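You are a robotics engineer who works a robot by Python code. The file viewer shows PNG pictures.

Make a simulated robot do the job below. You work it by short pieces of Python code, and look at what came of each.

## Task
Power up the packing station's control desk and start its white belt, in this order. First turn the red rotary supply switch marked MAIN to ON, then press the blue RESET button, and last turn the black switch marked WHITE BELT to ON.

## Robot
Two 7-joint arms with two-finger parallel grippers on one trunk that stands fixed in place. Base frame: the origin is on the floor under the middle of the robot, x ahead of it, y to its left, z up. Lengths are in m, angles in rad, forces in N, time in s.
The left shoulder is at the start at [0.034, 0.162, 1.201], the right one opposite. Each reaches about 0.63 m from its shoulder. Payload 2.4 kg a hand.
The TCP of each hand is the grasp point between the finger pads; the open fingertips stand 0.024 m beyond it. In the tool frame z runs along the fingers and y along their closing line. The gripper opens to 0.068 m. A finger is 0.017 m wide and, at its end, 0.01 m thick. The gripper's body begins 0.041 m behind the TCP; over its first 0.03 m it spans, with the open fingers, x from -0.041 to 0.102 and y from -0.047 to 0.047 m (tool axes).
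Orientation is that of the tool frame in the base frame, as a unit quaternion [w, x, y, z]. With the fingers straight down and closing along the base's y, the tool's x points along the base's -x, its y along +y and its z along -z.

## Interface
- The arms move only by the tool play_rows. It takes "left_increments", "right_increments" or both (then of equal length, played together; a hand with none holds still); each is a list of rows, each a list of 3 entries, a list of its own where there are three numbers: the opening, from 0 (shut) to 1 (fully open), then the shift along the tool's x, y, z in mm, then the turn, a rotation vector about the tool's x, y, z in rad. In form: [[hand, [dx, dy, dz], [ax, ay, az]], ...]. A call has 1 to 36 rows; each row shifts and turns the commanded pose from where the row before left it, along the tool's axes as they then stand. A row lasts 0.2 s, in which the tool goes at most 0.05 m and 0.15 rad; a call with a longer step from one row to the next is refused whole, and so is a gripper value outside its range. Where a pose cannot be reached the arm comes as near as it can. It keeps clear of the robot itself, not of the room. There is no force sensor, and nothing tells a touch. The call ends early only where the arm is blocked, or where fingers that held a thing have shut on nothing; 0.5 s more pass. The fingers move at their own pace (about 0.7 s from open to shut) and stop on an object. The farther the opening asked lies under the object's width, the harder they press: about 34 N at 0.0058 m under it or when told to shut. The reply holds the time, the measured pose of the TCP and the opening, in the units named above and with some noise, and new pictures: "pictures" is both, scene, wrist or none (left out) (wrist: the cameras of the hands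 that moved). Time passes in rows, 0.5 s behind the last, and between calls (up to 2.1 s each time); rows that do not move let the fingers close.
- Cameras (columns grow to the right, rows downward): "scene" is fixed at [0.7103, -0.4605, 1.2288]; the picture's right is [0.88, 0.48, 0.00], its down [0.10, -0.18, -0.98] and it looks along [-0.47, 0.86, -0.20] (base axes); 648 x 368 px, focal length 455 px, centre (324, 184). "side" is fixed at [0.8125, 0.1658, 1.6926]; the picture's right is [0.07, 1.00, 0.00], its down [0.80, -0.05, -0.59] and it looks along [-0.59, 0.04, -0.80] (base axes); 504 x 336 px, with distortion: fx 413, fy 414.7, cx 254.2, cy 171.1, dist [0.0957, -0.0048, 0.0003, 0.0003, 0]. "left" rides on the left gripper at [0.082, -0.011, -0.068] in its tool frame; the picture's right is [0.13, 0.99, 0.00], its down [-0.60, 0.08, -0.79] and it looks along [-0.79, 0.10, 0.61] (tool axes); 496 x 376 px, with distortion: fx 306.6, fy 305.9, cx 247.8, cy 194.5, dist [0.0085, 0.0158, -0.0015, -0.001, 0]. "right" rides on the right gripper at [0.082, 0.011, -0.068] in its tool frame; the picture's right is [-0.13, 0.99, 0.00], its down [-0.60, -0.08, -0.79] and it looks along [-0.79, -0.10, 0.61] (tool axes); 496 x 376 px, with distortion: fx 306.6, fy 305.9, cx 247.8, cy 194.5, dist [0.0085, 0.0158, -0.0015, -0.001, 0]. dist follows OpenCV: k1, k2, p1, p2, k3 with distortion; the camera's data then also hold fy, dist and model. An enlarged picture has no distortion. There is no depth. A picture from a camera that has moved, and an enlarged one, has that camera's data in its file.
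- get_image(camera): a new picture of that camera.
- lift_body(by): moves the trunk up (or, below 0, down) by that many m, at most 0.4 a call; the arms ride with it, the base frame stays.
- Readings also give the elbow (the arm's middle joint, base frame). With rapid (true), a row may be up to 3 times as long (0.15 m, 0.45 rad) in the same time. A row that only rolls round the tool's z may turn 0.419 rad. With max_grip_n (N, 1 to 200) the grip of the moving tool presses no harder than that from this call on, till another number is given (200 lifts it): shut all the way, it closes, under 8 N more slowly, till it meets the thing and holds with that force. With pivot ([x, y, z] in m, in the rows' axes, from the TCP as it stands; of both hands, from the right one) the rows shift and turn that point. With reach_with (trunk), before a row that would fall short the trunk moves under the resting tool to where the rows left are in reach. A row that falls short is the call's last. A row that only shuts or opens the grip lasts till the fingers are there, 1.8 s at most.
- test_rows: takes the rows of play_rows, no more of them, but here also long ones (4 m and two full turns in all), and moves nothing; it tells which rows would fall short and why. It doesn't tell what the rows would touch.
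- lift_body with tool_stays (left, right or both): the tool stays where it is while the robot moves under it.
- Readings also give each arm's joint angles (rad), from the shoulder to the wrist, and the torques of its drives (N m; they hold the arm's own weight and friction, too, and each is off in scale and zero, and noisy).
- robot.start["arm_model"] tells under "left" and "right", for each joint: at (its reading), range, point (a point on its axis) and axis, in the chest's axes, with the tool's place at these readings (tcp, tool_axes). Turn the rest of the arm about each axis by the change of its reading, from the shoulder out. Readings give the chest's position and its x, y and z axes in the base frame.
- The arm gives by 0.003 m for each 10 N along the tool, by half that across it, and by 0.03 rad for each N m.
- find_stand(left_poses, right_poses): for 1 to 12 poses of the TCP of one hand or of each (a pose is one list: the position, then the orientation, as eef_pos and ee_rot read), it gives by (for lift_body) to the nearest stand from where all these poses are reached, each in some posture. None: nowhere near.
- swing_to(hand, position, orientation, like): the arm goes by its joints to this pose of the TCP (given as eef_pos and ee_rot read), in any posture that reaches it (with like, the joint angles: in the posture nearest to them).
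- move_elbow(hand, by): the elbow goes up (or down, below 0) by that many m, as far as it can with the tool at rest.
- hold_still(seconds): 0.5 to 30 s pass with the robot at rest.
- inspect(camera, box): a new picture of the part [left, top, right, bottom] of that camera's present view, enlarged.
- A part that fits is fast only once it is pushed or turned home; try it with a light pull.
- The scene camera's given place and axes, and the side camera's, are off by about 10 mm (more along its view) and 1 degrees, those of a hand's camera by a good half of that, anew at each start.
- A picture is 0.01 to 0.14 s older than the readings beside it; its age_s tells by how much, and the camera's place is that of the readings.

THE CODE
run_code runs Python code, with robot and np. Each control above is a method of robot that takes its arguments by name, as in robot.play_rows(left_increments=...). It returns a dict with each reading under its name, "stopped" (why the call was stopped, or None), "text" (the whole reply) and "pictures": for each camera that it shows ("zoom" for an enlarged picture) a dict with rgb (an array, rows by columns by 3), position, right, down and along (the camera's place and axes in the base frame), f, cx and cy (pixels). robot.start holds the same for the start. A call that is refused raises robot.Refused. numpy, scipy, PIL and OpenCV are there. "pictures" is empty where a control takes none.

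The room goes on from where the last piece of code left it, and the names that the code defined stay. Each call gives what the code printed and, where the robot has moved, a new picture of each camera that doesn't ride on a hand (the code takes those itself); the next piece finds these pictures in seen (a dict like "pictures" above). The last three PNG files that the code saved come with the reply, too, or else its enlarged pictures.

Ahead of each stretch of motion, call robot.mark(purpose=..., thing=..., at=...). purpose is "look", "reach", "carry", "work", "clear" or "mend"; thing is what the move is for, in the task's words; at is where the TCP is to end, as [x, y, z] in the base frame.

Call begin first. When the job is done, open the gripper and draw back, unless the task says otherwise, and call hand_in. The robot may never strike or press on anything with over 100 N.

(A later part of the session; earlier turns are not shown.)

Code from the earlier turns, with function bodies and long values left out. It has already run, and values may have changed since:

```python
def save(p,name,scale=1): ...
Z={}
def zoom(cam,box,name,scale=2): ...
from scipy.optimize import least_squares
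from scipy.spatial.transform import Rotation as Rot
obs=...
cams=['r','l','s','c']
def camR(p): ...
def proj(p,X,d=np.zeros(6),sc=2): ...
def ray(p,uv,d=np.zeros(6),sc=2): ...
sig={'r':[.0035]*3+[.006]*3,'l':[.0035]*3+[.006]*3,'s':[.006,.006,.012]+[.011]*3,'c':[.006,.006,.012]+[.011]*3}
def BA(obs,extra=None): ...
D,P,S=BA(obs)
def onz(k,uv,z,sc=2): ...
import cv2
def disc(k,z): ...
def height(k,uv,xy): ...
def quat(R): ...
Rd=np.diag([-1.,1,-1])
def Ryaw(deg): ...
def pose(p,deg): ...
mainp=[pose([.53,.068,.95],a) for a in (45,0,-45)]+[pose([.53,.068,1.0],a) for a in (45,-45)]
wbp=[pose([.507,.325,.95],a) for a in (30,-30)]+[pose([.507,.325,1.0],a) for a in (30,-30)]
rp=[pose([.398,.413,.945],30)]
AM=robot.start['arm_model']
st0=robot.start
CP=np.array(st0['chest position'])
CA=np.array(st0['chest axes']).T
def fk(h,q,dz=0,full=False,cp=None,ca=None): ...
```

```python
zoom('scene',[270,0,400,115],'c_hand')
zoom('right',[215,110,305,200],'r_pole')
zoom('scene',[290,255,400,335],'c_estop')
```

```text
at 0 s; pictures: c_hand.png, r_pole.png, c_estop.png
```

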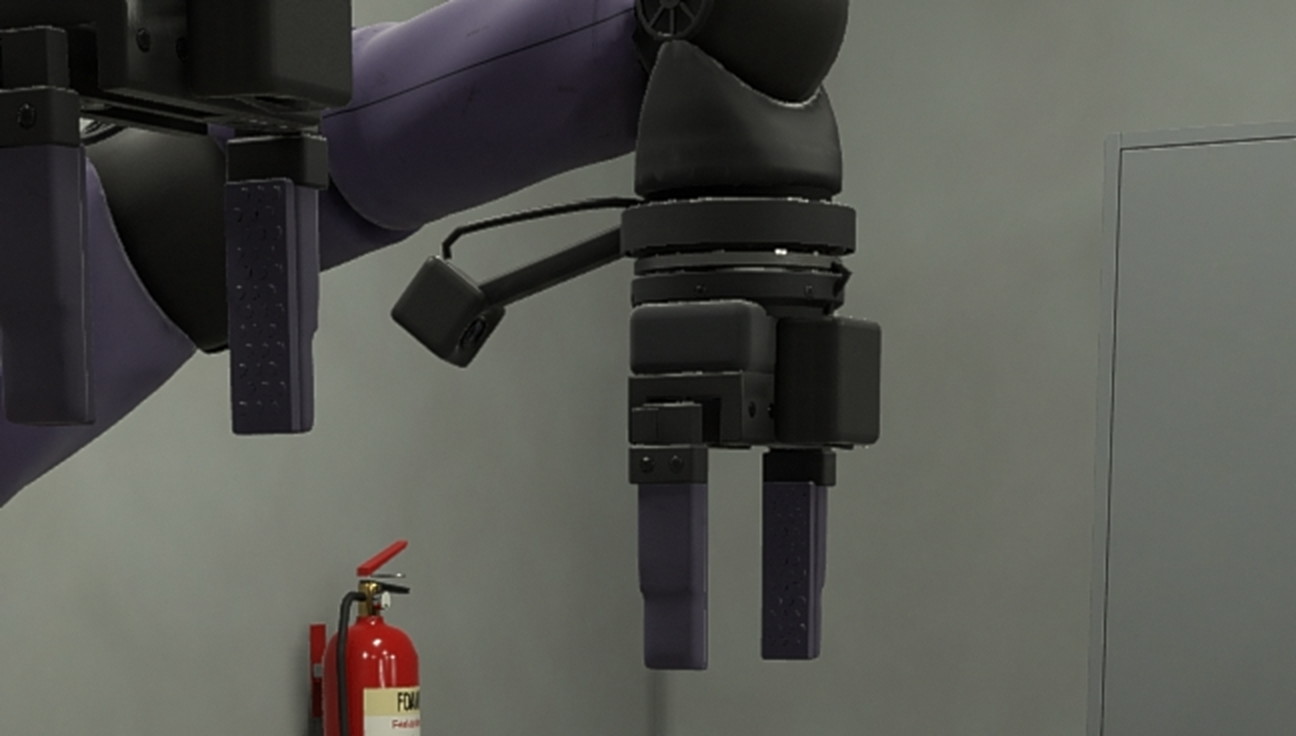

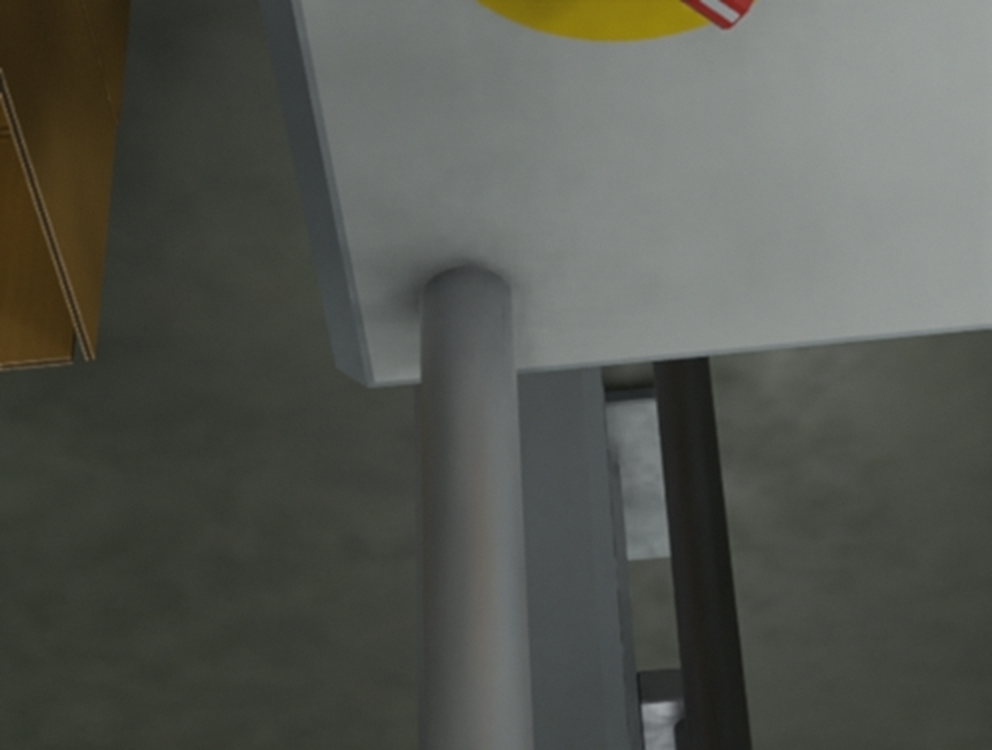

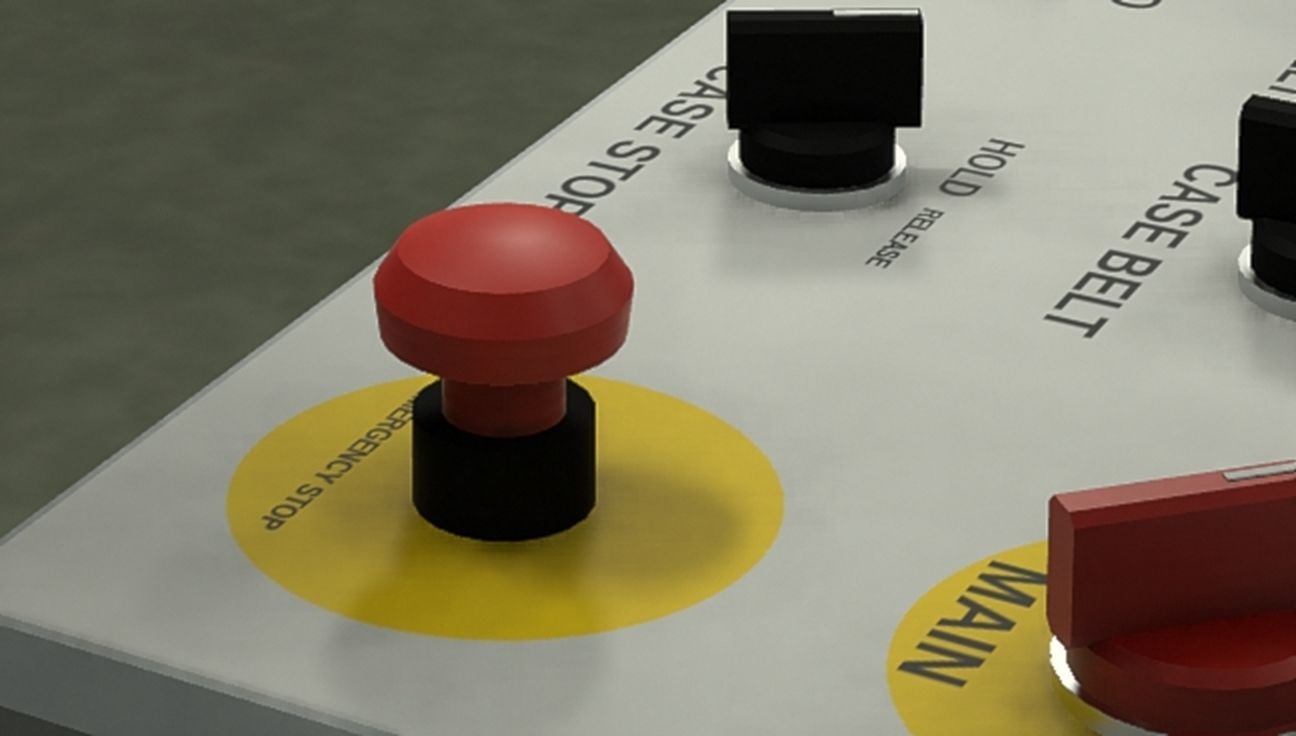

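```python
print('pole',onz('r_pole',(467,295),0.909),'estop top',height('c_estop',(503,245),(0.415,0.068)))
RNG={h:np.array(AM[h]['range']) for h in AM}
def Rz(d): return Rot.from_euler('z',d,degrees=True).as_matrix()
def Ry(d): return Rot.from_euler('y',d,degrees=True).as_matrix()
def Rg(phi,lean): return Rz(phi)@Ry(-lean)@Rz(180)@Rd
OFF=np.array([0.005,0.0036,-0.0015])
def ik(h,p,R,q0,dz,w=0.003,qref=None):
    qr=np.array(q0 if qref is None else qref)
    def f(q):
        pp,RR=fk(h,q,dz); return np.r_[(pp+OFF-p)*10,Rot.from_matrix(R.T@RR).as_rotvec(),w*(q-qr)]
    s=least_squares(f,np.clip(q0,RNG[h][:,0]+.051,RNG[h][:,1]-.051),bounds=(RNG[h][:,0]+.05,RNG[h][:,1]-.05))
    return s.x,np.linalg.norm(s.fun[:6])
MAIN=np.array([0.530,0.068,0.9335]); WB=np.array([0.5065,0.3245,0.933]); RS=np.array([0.398,0.413,0.9223])
def gp(C,phi,lean,back=0):
    R=Rg(phi,lean); return C-R[:,2]*(0.017+back),R
for dz in [-.08,-.12]:
  for lean in [35,40]:
    print(dz,lean)
    q=np.array([1.5,0.0,-1.2,0.7,1.0,1.0,0])
    best=None
    rng=np.random.default_rng(0)
    sols=[]
    for t in range(12):
        q0=np.array([1.5,0,rng.uniform(-2.4,2.4),.7,rng.uniform(-2.8,2.8),rng.choice([-1,1]),rng.uniform(-3,3)])
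        q,e=ik('left',*gp(MAIN,45,lean),q0,dz)
        if e<.005: print('  ',q.round(2),round(e,4),fk('left',q,dz,True)[2][3].round(3))
```

```text
pole [0.6415 0.0245 0.909 ] estop top [0.4145 0.0677 0.9535]
-0.08 35
   [ 1.2  -0.35 -0.18  0.67 -0.53 -1.58 -2.04] 0.0 [0.248 0.075 1.051]
   [ 1.2  -0.35 -0.18  0.67  2.61  1.58  1.1 ] 0.0 [0.248 0.075 1.051]
   [ 1.83 -0.21 -2.52  0.67  1.86 -1.16 -1.51] 0.0 [0.265 0.097 1.144]
   [ 1.2  -0.35 -0.18  0.67 -0.53 -1.58 -2.04] 0.0 [0.248 0.075 1.051]
   [ 1.22 -0.29 -0.37  0.67 -0.34 -1.61 -1.97] 0.0 [0.252 0.085 1.052]
   [ 1.83 -0.21 -2.52  0.67 -1.28  1.16  1.63] 0.0 [0.265 0.097 1.144]
   [ 1.22 -0.29 -0.38  0.67  2.81  1.61  1.17] 0.0 [0.252 0.085 1.053]
   [ 1.2  -0.35 -0.18  0.67  2.61  1.58  1.1 ] 0.0 [0.248 0.075 1.051]
   [ 1.83 -0.21 -2.52  0.67 -1.28  1.16  1.63] 0.0001 [0.265 0.097 1.144]
   [ 1.78 -0.16 -2.32  0.67 -1.48  1.23  1.65] 0.0 [0.268 0.105 1.137]
   [ 1.83 -0.21 -2.52  0.67 -1.28  1.16  1.63] 0.0001 [0.265 0.097 1.144]
-0.08 40
   [ 1.14 -0.35 -0.25  0.74 -0.58 -1.58 -2.01] 0.0 [0.243 0.074 1.038]
   [ 1.14 -0.35 -0.25  0.74  2.56  1.58  1.13] 0.0 [0.243 0.074 1.038]
   [ 1.83 -0.22 -2.52  0.74  1.75 -1.16 -1.39] 0.0 [0.264 0.095 1.146]
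   [ 1.14 -0.35 -0.25  0.74 -0.58 -1.58 -2.01] 0.0 [0.243 0.074 1.038]
   [ 1.15 -0.31 -0.35  0.74 -0.48 -1.6  -1.98] 0.0 [0.246 0.08  1.039]
   [ 1.83 -0.22 -2.52  0.74 -1.39  1.16  1.75] 0.0001 [0.264 0.095 1.146]
   [ 1.18 -0.26 -0.49  0.74  2.81  1.62  1.22] 0.0 [0.25  0.088 1.042]
   [ 1.14 -0.35 -0.25  0.74  2.56  1.58  1.13] 0.0 [0.243 0.074 1.038]
   [ 1.83 -0.22 -2.52  0.74 -1.39  1.16  1.75] 0.0001 [0.264 0.095 1.146]
   [ 1.14 -0.35 -0.25  0.74  2.56  1.58  1.13] 0.0 [0.243 0.074 1.038]
   [ 1.83 -0.22 -2.52  0.74 -1.39  1.16  1.75] 0.0001 [0.264 0.095 1.146]
-0.12 35
   [ 1.28 -0.35 -0.18  0.7  -0.5  -1.67 -2.08] 0.0 [0.253 0.075 1.029]
   [ 1.28 -0.35 -0.18  0.7   2.64  1.68  1.06] 0.0 [0.253 0.075 1.029]
   [ 1.93 -0.21 -2.52  0.7   1.94 -1.21 -1.56] 0.0 [0.261 0.098 1.129]
   [ 1.28 -0.35 -0.18  0.7  -0.5  -1.67 -2.08] 0.0 [0.253 0.075 1.029]
   [ 1.3  -0.3  -0.34  0.7  -0.34 -1.7  -2.03] 0.0 [0.257 0.084 1.03 ]
   [ 1.93 -0.21 -2.52  0.69 -1.21  1.21  1.58] 0.0 [0.261 0.098 1.129]
   [ 1.3  -0.29 -0.35  0.7   2.81  1.7   1.12] 0.0 [0.257 0.084 1.03 ]
   [ 1.28 -0.35 -0.18  0.7   2.64  1.68  1.06] 0.0 [0.253 0.075 1.029]
   [ 1.93 -0.21 -2.52  0.69 -1.21  1.21  1.58] 0.0001 [0.261 0.098 1.129]
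   [ 1.87 -0.14 -2.28  0.7  -1.46  1.3   1.6 ] 0.0 [0.266 0.108 1.12 ]
   [ 1.52 -0.08 -1.24  0.7   0.63 -1.65 -1.69] 0.0 [0.271 0.119 1.064]
-0.12 40
   [ 1.22 -0.35 -0.25  0.78 -0.55 -1.67 -2.07] 0.0 [0.249 0.074 1.015]
   [ 1.22 -0.35 -0.25  0.78  2.59  1.67  1.08] 0.0 [0.249 0.074 1.015]
   [ 1.95 -0.21 -2.52  0.78  1.83 -1.2  -1.45] 0.0 [0.26  0.096 1.132]
   [ 1.22 -0.35 -0.25  0.78 -0.55 -1.67 -2.07] 0.0 [0.249 0.074 1.015]
   [ 1.23 -0.33 -0.32  0.78 -0.48 -1.69 -2.04] 0.0 [0.251 0.078 1.016]
   [ 1.95 -0.21 -2.52  0.78 -1.32  1.2   1.69] 0.0 [0.26  0.096 1.132]
   [ 1.25 -0.27 -0.46  0.78  2.81  1.71  1.16] 0.0 [0.255 0.087 1.018]
   [ 1.22 -0.35 -0.25  0.78  2.59  1.67  1.08] 0.0 [0.249 0.074 1.015]
   [ 1.95 -0.21 -2.52  0.78 -1.32  1.2   1.69] 0.0001 [0.26  0.096 1.132]
   [ 1.22 -0.35 -0.25  0.78  2.59  1.67  1.08] 0.0 [0.249 0.074 1.015]
   [ 1.52 -0.06 -1.32  0.78  0.61 -1.66 -1.62] 0.0 [0.271 0.123 1.06 ]
at 0 s; pictures: none, as the robot has not moved
```

```python
def track(q,poses,dz,verbose=True):
    out=[]
    for nm,(p,R) in poses:
        q,e=ik('left',p,R,q,dz); out.append((q,e))
        if verbose: print('  ',nm,q.round(2),round(e,4),fk('left',q,dz,True)[2][3].round(3))
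    return out
lean=35
seq=[('pre',gp(MAIN,45,lean,.05))]+[(f'm{a}',gp(MAIN,a,lean)) for a in (45,30,15,0,-15,-30,-45)]+[('up',gp(MAIN+[0,0,.03],-45,lean,.04))]
seq+=[('mid',gp(np.array([.46,.24,1.0]),-15,25,0)),('rs_pre',gp(RS,20,10,.04)),('rs',gp(RS,20,10,0)),('wpre',gp(WB,30,30,.05))]+[(f'w{a}',gp(WB,a,30)) for a in (30,15,0,-15,-30)]
qs=np.array(st0['left_joint angles'])
for q0 in [[1.8,-.16,-2.3,.67,-1.48,1.23,1.65],[1.5,-.08,-1.3,.7,-2.5,1.6,1.5],[1.28,-.35,-.18,.7,2.64,1.68,1.06],[1.83,-.21,-2.52,.67,1.86,-1.16,-1.51]]:
    print(q0); o=track(np.array(q0),seq,-.10)
    for s in np.linspace(0,1,9):
        p,R_,pts=fk('left',qs+(o[0][0]-qs)*s,-.1,True); print('     path',p.round(3),R_[:,2].round(2),pts[3].round(3))
```

```text
107 1.164]
   m45 [ 1.83 -0.15 -2.3   0.69 -1.47  1.27  1.63] 0.0 [0.267 0.107 1.129]
   m30 [ 1.93  0.   -2.29  1.02 -1.56  1.09  1.58] 0.0 [0.268 0.142 1.154]
   m15 [ 1.98  0.12 -2.29  1.2  -1.63  0.93  1.43] 0.0 [0.266 0.172 1.165]
   m0 [ 1.99  0.24 -2.27  1.3  -1.65  0.79  1.19] 0.0 [0.263 0.198 1.167]
   m-15 [ 1.95  0.34 -2.2   1.32 -1.58  0.69  0.82] 0.0 [0.26  0.222 1.159]
   m-30 [ 1.87  0.43 -2.06  1.26 -1.42  0.68  0.31] 0.0 [0.258 0.241 1.141]
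   m-45 [ 1.75  0.46 -1.88  1.13 -1.23  0.79 -0.22] 0.0 [0.259 0.246 1.119]
   up [ 1.91  0.57 -1.86  1.26 -1.21  0.91 -0.17] 0.0 [0.244 0.269 1.152]
   mid [ 2.13  0.97 -2.01  1.56 -1.42  1.13  0.29] 0.0 [0.177 0.345 1.164]
   rs_pre [ 2.15  1.2  -2.13  1.28 -1.44  1.4   0.38] 0.0 [0.135 0.377 1.141]
   rs [ 2.03  1.18 -2.15  1.24 -1.42  1.26  0.37] 0.0 [0.144 0.374 1.13 ]
   wpre [ 2.07  0.9  -2.1   1.43 -1.74  1.16  1.1 ] 0.0 [0.191 0.335 1.159]
   w30 [ 1.91  0.83 -2.11  1.25 -1.74  1.02  1.04] 0.0 [0.21  0.323 1.138]
   w15 [ 1.9   0.9  -2.06  1.27 -1.66  0.93  0.7 ] 0.0 [0.198 0.336 1.133]
   w0 [ 1.85  0.95 -1.99  1.22 -1.5   0.89  0.28] 0.0 [0.191 0.343 1.125]
   w-15 [ 1.78  0.96 -1.88  1.09 -1.32  0.93 -0.19] 0.0 [0.192 0.343 1.116]
   w-30 [ 1.7   0.9  -1.76  0.88 -1.15  1.06 -0.65] 0.0 [0.203 0.334 1.107]
     path [0.313 0.336 1.114] [ 0. -0. -1.] [0.096 0.353 1.232]
     path [0.332 0.475 1.067] [ 0.36  0.21 -0.91] [0.061 0.389 1.176]
     path [0.356 0.549 0.996] [ 0.54  0.41 -0.74] [0.06  0.401 1.106]
     path [0.43  0.521 0.94 ] [ 0.75  0.42 -0.51] [0.094 0.389 1.046]
     path [0.53  0.383 0.933] [ 0.96  0.09 -0.25] [0.151 0.354 1.014]
     path [0.569 0.172 0.958] [ 0.86 -0.5  -0.11] [0.213 0.302 1.018]
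     path [ 0.516 -0.     0.952] [ 0.38 -0.85 -0.37] [0.258 0.239 1.054]
     path [ 0.47 -0.03  0.92] [ 0.11 -0.45 -0.89] [0.275 0.172 1.109]
     path [0.498 0.037 0.99 ] [ 0.41  0.41 -0.82] [0.26  0.107 1.164]
[1.5, -0.08, -1.3, 0.7, -2.5, 1.6, 1.5]
   pre [ 1.56 -0.06 -1.26  0.85 -2.45  1.78  1.54] 0.0 [0.272 0.122 1.092]
   m45 [ 1.5  -0.07 -1.29  0.69 -2.49  1.61  1.48] 0.0 [0.27  0.119 1.076]
   m30 [ 1.46  0.11 -1.3   1.02 -2.45  1.57  1.36] 0.0 [0.273 0.164 1.066]
   m15 [ 1.43  0.25 -1.29  1.21 -2.4   1.47  1.16] 0.0 [0.27  0.196 1.06 ]
   m0 [ 1.41  0.35 -1.27  1.3  -2.31  1.34  0.92] 0.0 [0.264 0.22  1.057]
   m-15 [ 1.4   0.42 -1.24  1.32 -2.18  1.22  0.61] 0.0 [0.259 0.238 1.056]
   m-30 [ 1.38  0.46 -1.2   1.26 -2.    1.15  0.23] 0.0 [0.255 0.246 1.054]
   m-45 [ 1.37  0.44 -1.13  1.13 -1.81  1.16 -0.2 ] 0.0 [0.257 0.242 1.053]
   up [ 1.48  0.53 -1.09  1.26 -1.75  1.31 -0.13] 0.0 [0.252 0.263 1.08 ]
   mid [ 1.48  0.96 -1.07  1.56 -1.79  1.53  0.28] 0.0 [0.192 0.344 1.089]
   rs_pre [ 1.44  1.21 -1.1   1.28 -1.79  1.67  0.37] 0.0 [0.141 0.377 1.091]
   rs [ 1.34  1.19 -1.13  1.24 -1.79  1.54  0.36] 0.0 [0.143 0.376 1.08 ]
   wpre [ 1.45  0.92 -1.14  1.43 -2.16  1.54  0.94] 0.0 [0.198 0.337 1.082]
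   w30 [ 1.38  0.85 -1.17  1.25 -2.2   1.38  0.88] 0.0 [0.207 0.326 1.067]
   w15 [ 1.36  0.92 -1.14  1.27 -2.07  1.28  0.58] 0.0 [0.196 0.337 1.066]
   w0 [ 1.34  0.95 -1.1   1.22 -1.92  1.21  0.22] 0.0 [0.19  0.342 1.066]
   w-15 [ 1.33  0.93 -1.05  1.09 -1.77  1.21 -0.18] 0.0 [0.193 0.34  1.065]
   w-30 [ 1.36  0.86 -1.01  0.88 -1.64  1.29 -0.6 ] 0.0 [0.204 0.329 1.068]
     path [0.313 0.336 1.114] [ 0. -0. -1.] [0.096 0.353 1.232]
     path [0.351 0.483 1.099] [ 0.46  0.32 -0.83] [0.064 0.387 1.179]
     path [0.37  0.576 1.078] [ 0.65  0.58 -0.49] [0.059 0.401 1.114]
     path [0.424 0.567 1.051] [ 0.83  0.55 -0.14] [0.082 0.393 1.053]
     path [0.506 0.446 1.027] [0.99 0.14 0.08] [0.128 0.365 1.01 ]
     path [0.551 0.249 0.997] [ 0.88 -0.48  0.02] [0.184 0.318 0.994]
     path [0.528 0.081 0.95 ] [ 0.46 -0.79 -0.41] [0.235 0.258 1.008]
     path [0.498 0.024 0.92 ] [ 0.22 -0.38 -0.9 ] [0.267 0.191 1.044]
     path [0.498 0.037 0.99 ] [ 0.41  0.41 -0.82] [0.272 0.122 1.092]
[1.28, -0.35, -0.18, 0.7, 2.64, 1.68, 1.06]
   pre [ 1.26 -0.35 -0.33  0.85  2.74  1.84  1.09] 0.0 [0.251 0.072 1.044]
   m45 [ 1.25 -0.31 -0.31  0.69  2.75  1.65  1.12] 0.0 [0.253 0.082 1.04 ]
   m30 [ 1.09 -0.24 -0.31  1.02  2.81  1.67  0.82] 0.0 [0.245 0.097 1.004]
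   m15 [ 0.99 -0.26 -0.17  1.21  2.81  1.62  0.46] 0.0 [0.235 0.096 0.984]
   m0 [ 0.94 -0.33  0.04  1.3   2.81  1.58  0.05] 0.0 [0.227 0.085 0.977]
   m-15 [ 0.98 -0.35  0.13  1.27  2.81  1.59 -0.23] 0.1092 [0.23  0.083 0.984]
   m-30 [ 1.21 -0.35  0.48  0.97  2.81  1.64 -0.64] 0.1797 [0.253 0.091 1.029]
   m-45 [ 1.28 -0.35  0.72  0.92  2.81  1.66 -1.  ] 0.106 [0.258 0.096 1.04 ]
   up [ 1.36 -0.35  0.66  1.08  2.81  1.89 -0.99] 0.1045 [0.262 0.095 1.058]
   mid [ 1.39 -0.35  0.93  1.56  2.3   1.96 -1.11] 0.0 [0.264 0.101 1.06 ]
   rs_pre [ 1.39  0.12  1.03  1.28  2.15  1.91 -0.83] 0.0 [0.266 0.212 1.057]
   rs [ 1.31  0.11  1.08  1.24  2.2   1.81 -0.8 ] 0.0 [0.262 0.212 1.038]
   wpre [ 1.32 -0.29  0.93  1.43  2.18  1.56 -0.37] 0.0 [0.264 0.113 1.045]
   w30 [ 1.28 -0.22  0.98  1.25  2.24  1.41 -0.3 ] 0.0 [0.263 0.132 1.032]
   w15 [ 1.28 -0.17  1.    1.27  2.39  1.49 -0.61] 0.0 [0.264 0.144 1.031]
   w0 [ 1.29 -0.09  1.02  1.22  2.51  1.57 -0.87] 0.0 [0.266 0.162 1.034]
   w-15 [ 1.32  0.01  1.03  1.09  2.6   1.65 -1.1 ] 0.0 [0.267 0.186 1.04 ]
   w-30 [ 1.37  0.13  1.03  0.88  2.67  1.7  -1.29] 0.0 [0.265 0.215 1.053]
     path [0.313 0.336 1.114] [ 0. -0. -1.] [0.096 0.353 1.232]
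     path [0.366 0.372 1.118] [ 0.56 -0.33 -0.76] [0.066 0.389 1.173]
     path [0.407 0.429 1.131] [ 0.92 -0.32 -0.24] [0.06  0.401 1.101]
     path [0.436 0.489 1.114] [0.99 0.   0.17] [0.081 0.388 1.033]
     path [0.469 0.513 1.055] [0.89 0.4  0.23] [0.124 0.352 0.982]
     path [0.515 0.467 0.981] [ 0.77  0.64 -0.01] [0.176 0.295 0.958]
     path [0.555 0.347 0.936] [ 0.68  0.64 -0.37] [0.224 0.225 0.965]
     path [0.556 0.188 0.942] [ 0.56  0.5  -0.66] [0.252 0.147 0.997]
     path [0.498 0.037 0.99 ] [ 0.41  0.41 -0.82] [0.251 0.072 1.044]
[1.83, -0.21, -2.52, 0.67, 1.86, -1.16, -1.51]
   pre [ 2.04 -0.21 -2.45  0.85  1.92 -1.26 -1.46] 0.0 [0.254 0.096 1.174]
   m45 [ 1.88 -0.2  -2.5   0.69  1.88 -1.19 -1.53] 0.0 [0.264 0.099 1.137]
   m30 [ 2.   -0.07 -2.49  1.02  1.78 -0.98 -1.58] 0.0 [0.263 0.128 1.167]
   m15 [ 2.06  0.04 -2.48  1.21  1.69 -0.8  -1.71] 0.0 [0.261 0.155 1.181]
   m0 [ 2.07  0.15 -2.45  1.3   1.65 -0.66 -1.95] 0.0 [0.259 0.182 1.184]
   m-15 [ 2.03  0.28 -2.36  1.32  1.7  -0.58 -2.33] 0.0 [0.258 0.21  1.175]
   m-30 [ 1.93  0.39 -2.19  1.26  1.84 -0.61 -2.85] 0.0 [0.258 0.234 1.153]
   m-45 [ 1.77  0.51 -1.91  1.32  1.57 -0.71 -2.95] 0.1569 [0.255 0.257 1.123]
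   up [ 1.84  0.62 -1.72  1.44  1.57 -0.93 -2.95] 0.1607 [0.24  0.28  1.139]
   mid [ 1.96  1.   -1.77  1.56  1.62 -1.23 -2.84] 0.0 [0.179 0.349 1.145]
   rs_pre [ 1.96  1.23 -1.86  1.28  1.6  -1.47 -2.75] 0.0 [0.136 0.379 1.127]
   rs [ 1.86  1.21 -1.89  1.24  1.62 -1.34 -2.76] 0.0 [0.142 0.377 1.117]
   wpre [ 1.91  0.94 -1.85  1.43  1.29 -1.27 -2.07] 0.0 [0.192 0.34  1.138]
   w30 [ 1.78  0.87 -1.87  1.25  1.28 -1.12 -2.13] 0.0 [0.208 0.328 1.119]
   w15 [ 1.77  0.94 -1.83  1.27  1.37 -1.03 -2.46] 0.0 [0.196 0.34  1.116]
   w0 [ 1.73  0.98 -1.77  1.22  1.53 -0.97 -2.86] 0.0 [0.19  0.346 1.11 ]
   w-15 [ 1.86  1.   -2.    1.3   1.57 -0.83 -2.95] 0.1672 [0.182 0.351 1.124]
   w-30 [ 2.09  0.96 -2.4   1.42  1.57 -0.58 -2.95] 0.3679 [0.178 0.349 1.15 ]
     path [0.313 0.336 1.114] [ 0. -0. -1.] [0.096 0.353 1.232]
     path [0.286 0.402 1.052] [ 0.08 -0.24 -0.97] [0.06  0.39  1.173]
     path [0.285 0.4   0.961] [ 0.1  -0.48 -0.87] [0.061 0.401 1.101]
     path [0.315 0.335 0.884] [ 0.03 -0.65 -0.76] [0.098 0.387 1.041]
     path [0.354 0.235 0.844] [-0.13 -0.7  -0.71] [0.158 0.349 1.011]
     path [0.382 0.138 0.838] [-0.27 -0.57 -0.77] [0.22  0.293 1.02 ]
     path [0.407 0.074 0.853] [-0.26 -0.29 -0.92] [0.263 0.228 1.061]
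     path [0.447 0.047 0.895] [-0.01  0.07 -1.  ] [0.275 0.161 1.118]
     path [0.498 0.037 0.99 ] [ 0.41  0.41 -0.82] [0.254 0.096 1.174]
at 0 s; pictures: none, as the robot has not moved
```

```python
pre=gp(MAIN,45,35,.05)[0]
res=[]
for phi in (0,20,45):
  for ln in (35,45):
    for p in ([.498,.037,1.09],[.49,.04,1.12],[.48,.08,1.12],[.47,.12,1.13],[.45,.16,1.15]):
      for j3,j5 in ((-1.0,-2.2),(-1.6,-1.9),(-2.2,-1.4)):
        q,e=ik('left',np.array(p),Rg(phi,ln),np.array([1.7,.2,j3,1.1,j5,1.3,1.2]),0)
        if e>.003: continue
        path=np.array([fk('left',qs+(q-qs)*s)[0] for s in np.linspace(0,1,25)])
        L=np.linalg.norm(np.diff(path,axis=0),axis=1).sum(); u=path[-1]-path[0]; n=np.linalg.norm(u); u/=n
        t=np.clip((path-path[0])@u,0,n); dev=np.linalg.norm(path-path[0]-t[:,None]*u,axis=1).max()
        res.append((L+np.linalg.norm(np.array(p)-[0,0,.1]-pre),dev,path[:,2].min()-path[-1,2],phi,ln,p,q.round(2)))
res.sort(key=lambda r:r[0])
for r in res[:25]: print(np.round(r[:3],3),*r[3:])
rows=[[1,[35/8,-200/8,0],[0,0,0]]]*8
print(robot.test_rows(right_increments=rows)['text'])
```

```text
[ 0.818  0.197 -0.022] 0 45 [0.47, 0.12, 1.13] [ 1.52  0.7  -1.22  1.84 -2.28  1.48  1.06]
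[ 0.821  0.203 -0.026] 0 45 [0.48, 0.08, 1.12] [ 1.52  0.54 -1.27  1.74 -2.33  1.49  1.12]
[ 0.829  0.191 -0.017] 0 45 [0.45, 0.16, 1.15] [ 1.53  0.86 -1.15  1.95 -2.18  1.5   0.99]
[ 0.829  0.205 -0.015] 0 35 [0.47, 0.12, 1.13] [ 1.56  0.63 -1.19  1.69 -2.11  1.57  0.95]
[ 0.832  0.212 -0.019] 0 35 [0.48, 0.08, 1.12] [ 1.56  0.48 -1.24  1.59 -2.16  1.56  1.01]
[ 0.841  0.219 -0.03 ] 0 45 [0.498, 0.037, 1.09] [ 1.49  0.36 -1.34  1.56 -2.42  1.42  1.16]
[ 0.841  0.199 -0.012] 0 35 [0.45, 0.16, 1.15] [ 1.57  0.79 -1.13  1.8  -2.03  1.61  0.9 ]
[ 0.852  0.199 -0.019] 0 45 [0.47, 0.12, 1.13] [ 1.81  0.73 -1.6   1.84 -2.14  1.29  1.2 ]
[ 0.852  0.213 -0.03 ] 0 45 [0.49, 0.04, 1.12] [ 1.55  0.38 -1.31  1.6  -2.36  1.49  1.14]
[ 0.853  0.228 -0.022] 0 35 [0.498, 0.037, 1.09] [ 1.52  0.3  -1.29  1.4  -2.24  1.48  1.03]
[ 0.855  0.193 -0.015] 0 45 [0.45, 0.16, 1.15] [ 1.84  0.91 -1.55  1.95 -2.07  1.31  1.11]
[ 0.859  0.205 -0.022] 0 45 [0.48, 0.08, 1.12] [ 1.79  0.57 -1.63  1.74 -2.17  1.3   1.27]
[ 0.864  0.208 -0.032] 20 35 [0.47, 0.12, 1.13] [ 1.59  0.51 -1.24  1.61 -2.21  1.76  1.28]
[ 0.865  0.222 -0.023] 0 35 [0.49, 0.04, 1.12] [ 1.58  0.32 -1.26  1.44 -2.19  1.55  1.02]
[ 0.865  0.2   -0.044] 20 45 [0.47, 0.12, 1.13] [ 1.56  0.55 -1.28  1.75 -2.38  1.73  1.37]
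[ 0.866  0.206 -0.012] 0 35 [0.47, 0.12, 1.13] [ 1.83  0.67 -1.58  1.69 -1.92  1.35  1.06]
[ 0.87   0.217 -0.035] 20 35 [0.48, 0.08, 1.12] [ 1.59  0.36 -1.27  1.48 -2.25  1.74  1.32]
[ 0.87  0.2  -0.01] 0 35 [0.45, 0.16, 1.15] [ 1.87  0.84 -1.53  1.8  -1.87  1.4   0.98]
[ 0.871  0.209 -0.049] 20 45 [0.48, 0.08, 1.12] [ 1.56  0.39 -1.33  1.62 -2.42  1.72  1.41]
[ 0.874  0.213 -0.014] 0 35 [0.48, 0.08, 1.12] [ 1.81  0.52 -1.6   1.59 -1.95  1.34  1.12]
[ 0.874  0.2   -0.028] 20 35 [0.45, 0.16, 1.15] [ 1.61  0.68 -1.18  1.75 -2.14  1.8   1.24]
[ 0.875  0.191 -0.039] 20 45 [0.45, 0.16, 1.15] [ 1.58  0.71 -1.22  1.9  -2.31  1.77  1.32]
[ 0.878  0.221 -0.027] 0 45 [0.498, 0.037, 1.09] [ 1.73  0.38 -1.68  1.56 -2.23  1.24  1.33]
[ 0.89   0.214 -0.026] 0 45 [0.49, 0.04, 1.12] [ 1.8   0.4  -1.64  1.6  -2.17  1.3   1.3 ]
[ 0.893  0.229 -0.018] 0 35 [0.498, 0.037, 1.09] [ 1.75  0.33 -1.64  1.4  -2.    1.28  1.15]
every row is in reach
at 0 s; pictures: scene, side
```

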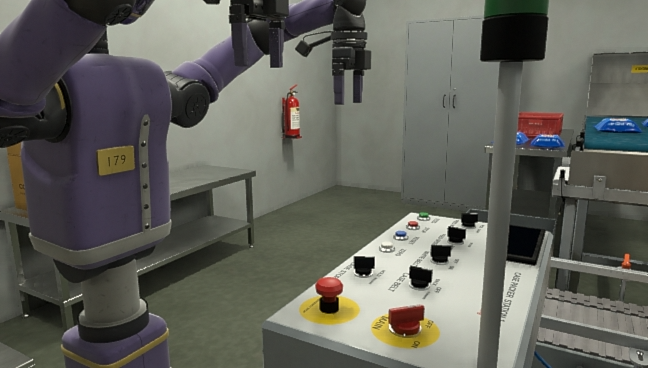

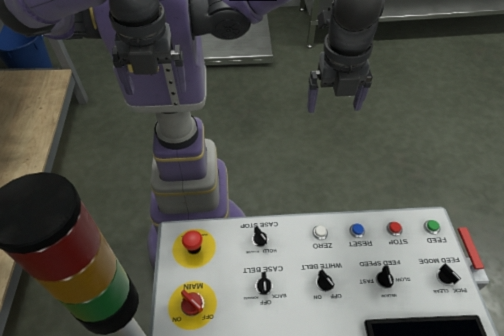

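```python
def q2R(q): return Rot.from_quat([q[1],q[2],q[3],q[0]]).as_matrix()
def mkrows(p0,R0,poses,grips):
    rows=[]; p,R=np.array(p0),R0
    if np.isscalar(grips): grips=[grips]*len(poses)
    for (p1,R1),g in zip(poses,grips):
        rows.append([float(g),[float(v) for v in R.T@(p1-p)*1000],[float(v) for v in Rot.from_matrix(R.T@R1).as_rotvec()]]); p,R=p1,R1
    return rows
pL0=np.array(st0['left_eef_pos']); RL0=q2R(st0['left_ee_rot'])
pE,RE=gp(MAIN+[0,0,.1],45,35,.06)
qE,e=ik('left',pE,RE,np.array([1.7,-.1,-1.8,.8,-1.9,1.5,1.6]),0); print(qE,e)
N=28
Q0=np.array([qs+(qE-qs)*s for s in np.linspace(0,1,N+1)])
a0=fk('left',qs)[0]; a1=fk('left',qE)[0]
Q=[qs]
for i in range(1,N):
    tgt=a0+(a1-a0)*i/N+np.array([.04,.02,0])*np.sin(np.pi*i/N)
    s=least_squares(lambda q:np.r_[(fk('left',q)[0]-tgt)*30,(q-Q0[i])*[1,1,1,.7,2,3,2]],Q0[i]); Q.append(s.x)
Q.append(qE); Q=np.array(Q)
poses=[(fk('left',q)[0]+OFF,fk('left',q)[1]) for q in Q[1:]]
rows=mkrows(pL0,RL0,poses,.6)
for q,r in zip(Q[1:],rows): print(q.round(2),np.round(np.linalg.norm(r[1])),np.round(r[2],2))
ext=[gp(MAIN+[0,0,.1],a,35) for a in (45,30,15,0,-15,-30,-45)]
t=robot.test_rows(left_increments=mkrows(pL0,RL0,poses+ext,.6)); print({k:v for k,v in t.items() if k!='pictures'})
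```

```text
[ 1.81   -0.0576 -1.7815  0.8654 -1.8959  1.5958  1.6896] 3.178541548114519e-06
[-0.16  2.13  0.46  1.64  2.01 -1.6   0.24] 14.0 [-0.08 -0.14  0.06]
[-0.09  2.06  0.45  1.79  1.88 -1.47  0.29] 14.0 [-0.05 -0.16  0.05]
[-0.01  1.97  0.42  1.93  1.75 -1.34  0.34] 14.0 [-0.01 -0.18  0.03]
[ 0.1   1.83  0.34  2.04  1.6  -1.22  0.4 ] 14.0 [ 0.03 -0.2  -0.01]
[ 0.23  1.7   0.21  2.12  1.46 -1.11  0.45] 15.0 [ 0.04 -0.17 -0.02]
[ 0.31  1.64  0.09  2.17  1.31 -1.    0.51] 15.0 [ 0.01 -0.12  0.01]
[ 0.37  1.6  -0.02  2.2   1.16 -0.89  0.56] 15.0 [ 0.01 -0.11  0.02]
[ 0.41  1.56 -0.13  2.21  1.01 -0.77  0.61] 15.0 [ 0.02 -0.1   0.02]
[ 0.45  1.52 -0.24  2.21  0.87 -0.65  0.67] 14.0 [ 0.03 -0.1   0.02]
[ 0.49  1.47 -0.34  2.19  0.72 -0.53  0.72] 14.0 [ 0.04 -0.1   0.02]
[ 0.53  1.42 -0.44  2.15  0.57 -0.41  0.77] 14.0 [ 0.04 -0.09  0.02]
[ 0.58  1.37 -0.53  2.1   0.42 -0.29  0.83] 14.0 [ 0.05 -0.09  0.03]
[ 0.63  1.31 -0.61  2.03  0.27 -0.16  0.88] 13.0 [ 0.06 -0.08  0.04]
[ 0.69  1.26 -0.69  1.95  0.12 -0.04  0.94] 13.0 [ 0.06 -0.06  0.05]
[ 0.76  1.21 -0.76  1.87 -0.02  0.08  0.99] 13.0 [ 0.07 -0.05  0.07]
[ 0.84  1.16 -0.83  1.78 -0.17  0.2   1.04] 13.0 [ 0.08 -0.03  0.08]
[ 0.92  1.11 -0.9   1.7  -0.31  0.32  1.1 ] 13.0 [ 0.09 -0.02  0.08]
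[ 1.01  1.06 -0.96  1.62 -0.45  0.44  1.15] 13.0 [0.11 0.   0.09]
[ 1.11  1.01 -1.03  1.54 -0.59  0.56  1.21] 13.0 [0.12 0.02 0.09]
[ 1.22  0.96 -1.1   1.46 -0.73  0.67  1.26] 13.0 [0.13 0.04 0.09]
[ 1.33  0.89 -1.17  1.39 -0.87  0.79  1.31] 14.0 [0.14 0.06 0.09]
[ 1.44  0.81 -1.24  1.33 -1.01  0.91  1.37] 14.0 [0.15 0.08 0.09]
[ 1.56  0.72 -1.33  1.27 -1.15  1.03  1.42] 14.0 [0.16 0.11 0.1 ]
[ 1.66  0.6  -1.43  1.21 -1.3   1.15  1.47] 14.0 [0.17 0.14 0.1 ]
[ 1.75  0.46 -1.52  1.15 -1.44  1.27  1.53] 14.0 [0.17 0.17 0.1 ]
[ 1.81  0.29 -1.62  1.07 -1.59  1.39  1.58] 14.0 [0.17 0.2  0.09]
[ 1.83  0.12 -1.71  0.98 -1.74  1.5   1.64] 13.0 [0.15 0.22 0.06]
[ 1.81 -0.06 -1.78  0.87 -1.9   1.6   1.69] 13.0 [0.11 0.22 0.02]
{'stopped': None, 'text': 'left hand would fall short: row 18, 19, 20, 21, 22, 23, 24, 25, 26, 27, 28, 29, 30, 31, 32, 33, 34, 35 (row 18: joint 7 at its end (1 is at the shoulder); short by 0.012 m and 0.122 rad; another posture of the arm reaches the last pose; with reach_with the robot looks for a place from which the rows are in reach)', 'left hand would fall short': 'row 18, 19, 20, 21, 22, 23, 24, 25, 26, 27, 28, 29, 30, 31, 32, 33, 34, 35 (row 18: joint 7 at its end (1 is at the shoulder); short by 0.012 m and 0.122 rad; another posture of the arm reaches the last pose; with reach_with the robot looks for a place from which the rows are in reach)'}
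at 0 s; pictures: scene, side
```

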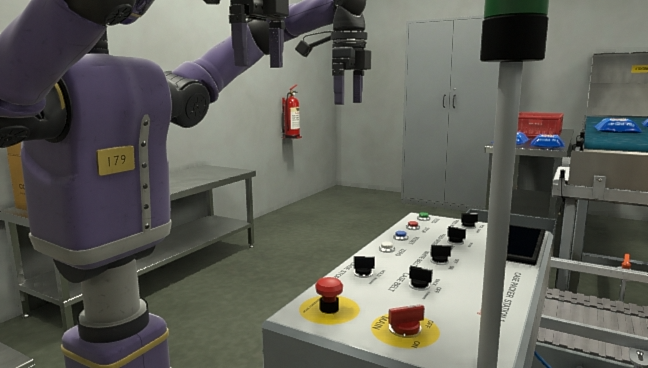

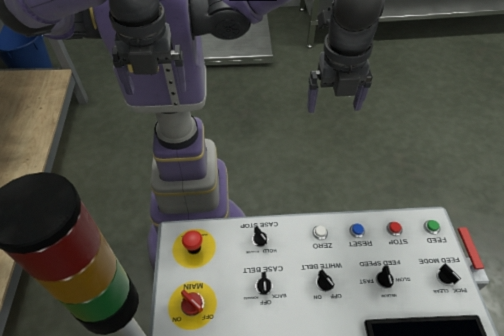

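```python
def swingstat(q0,q1,dz=0):
    path=np.array([fk('left',q0+(q1-q0)*s,dz)[0] for s in np.linspace(0,1,25)])
    L=np.linalg.norm(np.diff(path,axis=0),axis=1).sum(); u=path[-1]-path[0]; n=np.linalg.norm(u); u/=n
    t=np.clip((path-path[0])@u,0,n); dev=np.linalg.norm(path-path[0]-t[:,None]*u,axis=1).max()
    return L,dev,path[:,2].min()-min(path[0,2],path[-1,2]),path[:,0].max()
def interp(p0,R0,p1,R1,n,ease=True):
    rv=Rot.from_matrix(R0.T@R1).as_rotvec(); out=[]
    for i in range(1,n+1):
        s=i/n
        if ease: s=.5*s+.5*(3*s*s-2*s**3)
        out.append((p0+(p1-p0)*s,R0@Rot.from_rotvec(rv*s).as_matrix()))
    return out
ends=[]
for phi,ln,p in [(45,35,[.495,.033,1.10]),(35,35,[.49,.04,1.11]),(25,35,[.485,.06,1.12]),(10,38,[.48,.08,1.12])]:
    for j3,j5 in ((-1.2,-2.2),(-1.7,-1.9),(-2.2,-1.4)):
        q,e=ik('left',np.array(p),Rg(phi,ln),np.array([1.7,.2,j3,1.1,j5,1.3,1.2]),0); ends.append((phi,p,q))
for pm,ln in [([.36,.30,1.21],30),([.39,.29,1.21],50),([.42,.27,1.21],60),([.42,.25,1.23],70)]:
    Rm=Rz(-25)@Ry(-ln)@Rz(25)@Rd
    ps=interp(pL0,RL0,np.array(pm),Rm,11)
    q=track(qs,[('',x) for x in ps],0,False)[-1][0]
    print(pm,ln,q.round(2),robot.test_rows(left_increments=mkrows(pL0,RL0,ps,.6))['text'])
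    for phi,p,qe in ends: print('   ',phi,qe.round(2),np.round(swingstat(q,qe),3))
```

```text
[0.36, 0.3, 1.21] 30 [-0.11  1.93  0.51  1.75  2.04 -1.3   0.35] every row is in reach
    45 [ 1.64 -0.06 -1.39  0.88 -2.29  1.78  1.61] [ 0.853  0.206 -0.058  0.533]
    45 [ 1.8  -0.06 -1.73  0.88 -1.93  1.63  1.7 ] [ 0.896  0.201 -0.057  0.542]
    45 [ 1.99 -0.13 -2.17  0.88 -1.49  1.41  1.73] [ 0.963  0.203 -0.063  0.555]
    35 [ 1.65  0.08 -1.38  1.13 -2.25  1.77  1.54] [ 0.793  0.188 -0.046  0.51 ]
    35 [ 1.84  0.09 -1.72  1.13 -1.94  1.59  1.64] [ 0.84   0.183 -0.043  0.523]
    35 [ 2.06  0.01 -2.13  1.13 -1.55  1.33  1.68] [ 0.917  0.181 -0.047  0.541]
    25 [ 1.66  0.25 -1.37  1.35 -2.21  1.72  1.42] [ 0.737  0.173 -0.035  0.489]
    25 [ 1.87  0.26 -1.69  1.35 -1.94  1.53  1.53] [ 0.782  0.169 -0.033  0.503]
    25 [ 2.12  0.18 -2.09  1.35 -1.63  1.26  1.59] [ 0.858  0.165 -0.035  0.523]
    10 [ 1.63  0.45 -1.36  1.6  -2.2   1.58  1.24] [ 0.682  0.16  -0.025  0.475]
    10 [ 1.86  0.46 -1.68  1.6  -2.01  1.39  1.35] [ 0.718  0.156 -0.023  0.483]
    10 [ 2.12  0.39 -2.05  1.6  -1.79  1.14  1.45] [ 0.783  0.152 -0.023  0.501]
[0.39, 0.29, 1.21] 50 [-0.1   1.74  0.52  1.86  1.89 -0.98  0.38] every row is in reach
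    45 [ 1.64 -0.06 -1.39  0.88 -2.29  1.78  1.61] [ 0.77   0.157 -0.058  0.515]
    45 [ 1.8  -0.06 -1.73  0.88 -1.93  1.63  1.7 ] [ 0.815  0.15  -0.058  0.525]
    45 [ 1.99 -0.13 -2.17  0.88 -1.49  1.41  1.73] [ 0.887  0.151 -0.067  0.538]
    35 [ 1.65  0.08 -1.38  1.13 -2.25  1.77  1.54] [ 0.714  0.14  -0.046  0.492]
    35 [ 1.84  0.09 -1.72  1.13 -1.94  1.59  1.64] [ 0.761  0.133 -0.044  0.506]
    35 [ 2.06  0.01 -2.13  1.13 -1.55  1.33  1.68] [ 0.84   0.129 -0.049  0.523]
    25 [ 1.66  0.25 -1.37  1.35 -2.21  1.72  1.42] [ 0.663  0.127 -0.035  0.48 ]
    25 [ 1.87  0.26 -1.69  1.35 -1.94  1.53  1.53] [ 0.705  0.121 -0.034  0.486]
    25 [ 2.12  0.18 -2.09  1.35 -1.63  1.26  1.59] [ 0.779  0.124 -0.038  0.506]
    10 [ 1.63  0.45 -1.36  1.6  -2.2   1.58  1.24] [ 0.613  0.114 -0.025  0.475]
    10 [ 1.86  0.46 -1.68  1.6  -2.01  1.39  1.35] [ 0.645  0.109 -0.024  0.475]
    10 [ 2.12  0.39 -2.05  1.6  -1.79  1.14  1.45] [ 0.704  0.114 -0.026  0.486]
[0.42, 0.27, 1.21] 60 [-0.25  1.79  0.53  1.88  1.87 -0.67  0.41] every row is in reach
    45 [ 1.64 -0.06 -1.39  0.88 -2.29  1.78  1.61] [ 0.729  0.146 -0.067  0.494]
    45 [ 1.8  -0.06 -1.73  0.88 -1.93  1.63  1.7 ] [ 0.776  0.141 -0.067  0.504]
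    45 [ 1.99 -0.13 -2.17  0.88 -1.49  1.41  1.73] [ 0.858  0.139 -0.075  0.518]
    35 [ 1.65  0.08 -1.38  1.13 -2.25  1.77  1.54] [ 0.665  0.127 -0.056  0.485]
    35 [ 1.84  0.09 -1.72  1.13 -1.94  1.59  1.64] [ 0.712  0.121 -0.053  0.485]
    35 [ 2.06  0.01 -2.13  1.13 -1.55  1.33  1.68] [ 0.799  0.13  -0.057  0.504]
    25 [ 1.66  0.25 -1.37  1.35 -2.21  1.72  1.42] [ 0.609  0.112 -0.045  0.48 ]
    25 [ 1.87  0.26 -1.69  1.35 -1.94  1.53  1.53] [ 0.649  0.107 -0.041  0.48 ]
    25 [ 2.12  0.18 -2.09  1.35 -1.63  1.26  1.59] [ 0.73   0.124 -0.044  0.488]
    10 [ 1.63  0.45 -1.36  1.6  -2.2   1.58  1.24] [ 0.556  0.097 -0.033  0.475]
    10 [ 1.86  0.46 -1.68  1.6  -2.01  1.39  1.35] [ 0.584  0.093 -0.031  0.475]
    10 [ 2.12  0.39 -2.05  1.6  -1.79  1.14  1.45] [ 0.646  0.112 -0.032  0.475]
[0.42, 0.25, 1.23] 70 [-0.21  1.75  0.52  1.98  1.7  -0.51  0.57] every row is in reach
    45 [ 1.64 -0.06 -1.39  0.88 -2.29  1.78  1.61] [ 0.679  0.123 -0.066  0.49 ]
    45 [ 1.8  -0.06 -1.73  0.88 -1.93  1.63  1.7 ] [ 0.727  0.118 -0.067  0.49 ]
    45 [ 1.99 -0.13 -2.17  0.88 -1.49  1.41  1.73] [ 0.812  0.144 -0.076  0.501]
    35 [ 1.65  0.08 -1.38  1.13 -2.25  1.77  1.54] [ 0.616  0.106 -0.055  0.485]
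    35 [ 1.84  0.09 -1.72  1.13 -1.94  1.59  1.64] [ 0.662  0.101 -0.053  0.485]
    35 [ 2.06  0.01 -2.13  1.13 -1.55  1.33  1.68] [ 0.751  0.137 -0.059  0.485]
    25 [ 1.66  0.25 -1.37  1.35 -2.21  1.72  1.42] [ 0.562  0.093 -0.044  0.48 ]
    25 [ 1.87  0.26 -1.69  1.35 -1.94  1.53  1.53] [ 0.6    0.095 -0.042  0.48 ]
    25 [ 2.12  0.18 -2.09  1.35 -1.63  1.26  1.59] [ 0.681  0.132 -0.045  0.48 ]
    10 [ 1.63  0.45 -1.36  1.6  -2.2   1.58  1.24] [ 0.512  0.079 -0.032  0.475]
    10 [ 1.86  0.46 -1.68  1.6  -2.01  1.39  1.35] [ 0.537  0.091 -0.03   0.475]
    10 [ 2.12  0.39 -2.05  1.6  -1.79  1.14  1.45] [ 0.598  0.12  -0.033  0.475]
at 0 s; pictures: scene, side
```

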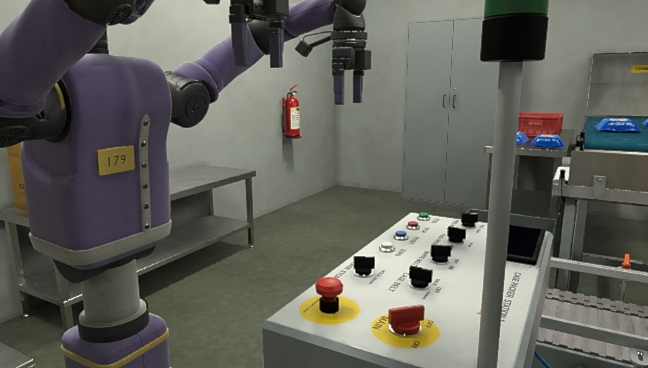

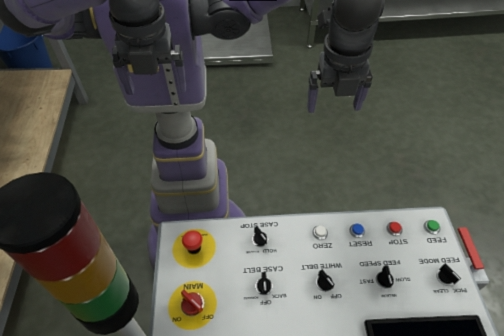

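```python
pm=np.array([.42,.27,1.21]); Rm=Rz(-25)@Ry(-60)@Rz(25)@Rd
lrows=mkrows(pL0,RL0,interp(pL0,RL0,pm,Rm,10),.55)
pR0=np.array(st0['right_eef_pos']); RR0=q2R(st0['right_ee_rot'])
rrows=mkrows(pR0,RR0,interp(pR0,RR0,np.array([.31,-.19,1.25]),RR0,10),1)
t=robot.test_rows(left_increments=lrows,right_increments=rrows)['text']; print(t)
if t.startswith('every row'):
    robot.mark(purpose='reach',thing='red rotary supply switch marked MAIN',at=[0.523,0.061,0.947])
    r=robot.play_rows(left_increments=lrows,right_increments=rrows); print(r['text'])
    q=np.array(r['left_joint angles'])
    for phi,p,qe in ends: print('   ',phi,qe.round(2),np.round(swingstat(q,qe),3))
    qe=ends[10][2]
    for s in np.linspace(0,1,11):
        p,R_,pts=fk('left',q+(qe-q)*s,0,True); print(p.round(3),R_[:,2].round(2),(p+R_@[.1,0,-.07]).round(3),pts[3].round(3))
```

```text
every row is in reach
clock: 3.3
left_eef_pos: [0.4177, 0.2676, 1.2105]
left_ee_rot: [0.452, -0.001, 0.866, -0.213]
left_width: 0.0371
left_joint angles: [-0.243, 1.784, 0.538, 1.88, 1.868, -0.674, 0.403]
left_joint torques: [7.29, 7.45, 3.94, -0.61, 0.04, 0.65, 0.07]
left_elbow: [0.072, 0.3928, 1.2525]
right_eef_pos: [0.3045, -0.1925, 1.2476]
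right_ee_rot: [0.0, 0.0, 1.0, -0.001]
right_width: 0.068
right_joint angles: [2.475, 0.888, -1.805, 1.7, -0.983, 1.925, -2.286]
right_joint torques: [5.63, -3.38, 3.43, -2.26, 0.02, 0.0, -0.09]
right_elbow: [0.1527, -0.3324, 1.3211]
left joints allow a turn about the tool's z of: [3.316, -3.316]
right joints allow a turn about the tool's z of: [5.585, -0.698]
trunk travel left (down, up): [-0.415, 0.435]
chest position: [0.0191, 0.0009, 1.2029]
chest axes: [[0.9981, -0.0001, -0.0609], [0.0, 1.0, -0.0007], [0.0609, 0.0007, 0.9981]]
    45 [ 1.64 -0.06 -1.39  0.88 -2.29  1.78  1.61] [ 0.73   0.145 -0.067  0.495]
    45 [ 1.8  -0.06 -1.73  0.88 -1.93  1.63  1.7 ] [ 0.777  0.14  -0.067  0.504]
    45 [ 1.99 -0.13 -2.17  0.88 -1.49  1.41  1.73] [ 0.859  0.138 -0.075  0.518]
    35 [ 1.65  0.08 -1.38  1.13 -2.25  1.77  1.54] [ 0.666  0.126 -0.055  0.485]
    35 [ 1.84  0.09 -1.72  1.13 -1.94  1.59  1.64] [ 0.713  0.121 -0.053  0.486]
    35 [ 2.06  0.01 -2.13  1.13 -1.55  1.33  1.68] [ 0.8    0.13  -0.057  0.504]
    25 [ 1.66  0.25 -1.37  1.35 -2.21  1.72  1.42] [ 0.61   0.112 -0.045  0.48 ]
    25 [ 1.87  0.26 -1.69  1.35 -1.94  1.53  1.53] [ 0.65   0.107 -0.041  0.48 ]
    25 [ 2.12  0.18 -2.09  1.35 -1.63  1.26  1.59] [ 0.731  0.125 -0.044  0.488]
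    10 [ 1.63  0.45 -1.36  1.6  -2.2   1.58  1.24] [ 0.557  0.097 -0.032  0.475]
    10 [ 1.86  0.46 -1.68  1.6  -2.01  1.39  1.35] [ 0.585  0.093 -0.03   0.475]
    10 [ 2.12  0.39 -2.05  1.6  -1.79  1.14  1.45] [ 0.647  0.113 -0.032  0.475]
[0.414 0.267 1.212] [ 0.79 -0.37 -0.5 ] [0.3   0.273 1.168] [0.075 0.393 1.254]
[0.433 0.326 1.228] [ 0.95 -0.19 -0.26] [0.337 0.319 1.153] [0.062 0.4   1.225]
[0.441 0.35  1.24 ] [ 0.99 -0.13 -0.01] [0.369 0.347 1.142] [0.062 0.401 1.194]
[0.448 0.334 1.246] [ 0.96 -0.21  0.2 ] [0.402 0.348 1.134] [0.074 0.397 1.164]
[0.453 0.28  1.246] [ 0.85 -0.4   0.33] [0.433 0.32  1.132] [0.098 0.387 1.142]
[0.449 0.2   1.236] [ 0.67 -0.66  0.32] [0.46  0.267 1.134] [0.13  0.372 1.13 ]
[0.434 0.114 1.209] [ 0.44 -0.89  0.15] [0.477 0.202 1.136] [0.165 0.352 1.131]
[0.415 0.049 1.165] [ 0.22 -0.95 -0.2 ] [0.486 0.144 1.137] [0.199 0.329 1.146]
[0.411 0.022 1.115] [ 0.16 -0.78 -0.61] [0.494 0.106 1.144] [0.228 0.303 1.172]
[0.434 0.038 1.09 ] [ 0.31 -0.38 -0.87] [0.506 0.09  1.173] [0.247 0.275 1.207]
[0.475 0.076 1.122] [ 0.61  0.11 -0.79] [0.51  0.083 1.238] [0.255 0.246 1.249]
at 3 s; pictures: scene, side
```

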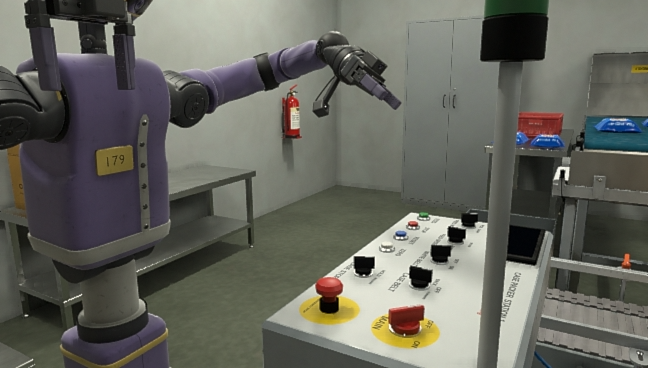

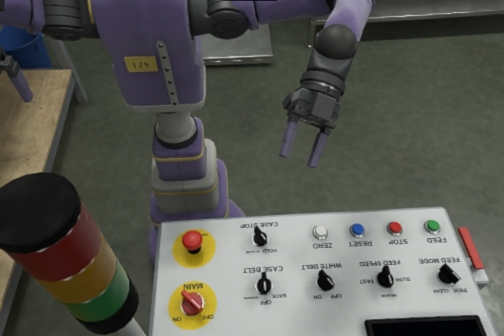

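```python
H={}
def tcp(r): return np.array(r['left_eef_pos']),q2R(r['left_ee_rot'])
H['0']=(pL0,RL0,.068); H['1']=(*tcp(r),r['left_width'])
zoom('side',[265,105,349,175],'s_h1'); zoom('scene',[330,60,438,122],'c_h1')
pT=np.array([.485,.06,1.12]); RT=Rg(25,35)
r=robot.swing_to(hand='left',position=list(map(float,pT)),orientation=list(map(float,quat(RT))),like=list(map(float,ends[7][2])))
print(r['text'])
L1=robot.get_image(camera='left')['pictures']['left']; save(L1,'l.png',2)
```

```text
clock: 9.0
left_eef_pos: [0.4845, 0.0597, 1.1199]
left_ee_rot: [-0.063, 0.932, 0.206, 0.292]
left_width: 0.0371
left_joint angles: [1.876, 0.283, -1.696, 1.374, -1.941, 1.525, 1.529]
left_joint torques: [12.7, 0.8, 3.38, -0.41, -0.3, 0.0, 0.08]
left_elbow: [0.2639, 0.204, 1.2528]
right_eef_pos: [0.305, -0.1951, 1.2483]
right_ee_rot: [0.0, 0.0, 1.0, 0.0]
right_width: 0.068
right_joint angles: [2.482, 0.888, -1.801, 1.698, -0.977, 1.932, -2.285]
right_joint torques: [6.25, -2.89, 3.43, -1.61, 0.09, -0.03, -0.01]
right_elbow: [0.1496, -0.3305, 1.3236]
trunk travel left (down, up): [-0.415, 0.435]
chest position: [0.0198, -0.0021, 1.1997]
chest axes: [[0.998, 0.0001, -0.0631], [0.0, 1.0, 0.001], [0.0631, -0.001, 0.998]]
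at 9 s; pictures: scene, side, s_h1.png, c_h1.png, l.png
```

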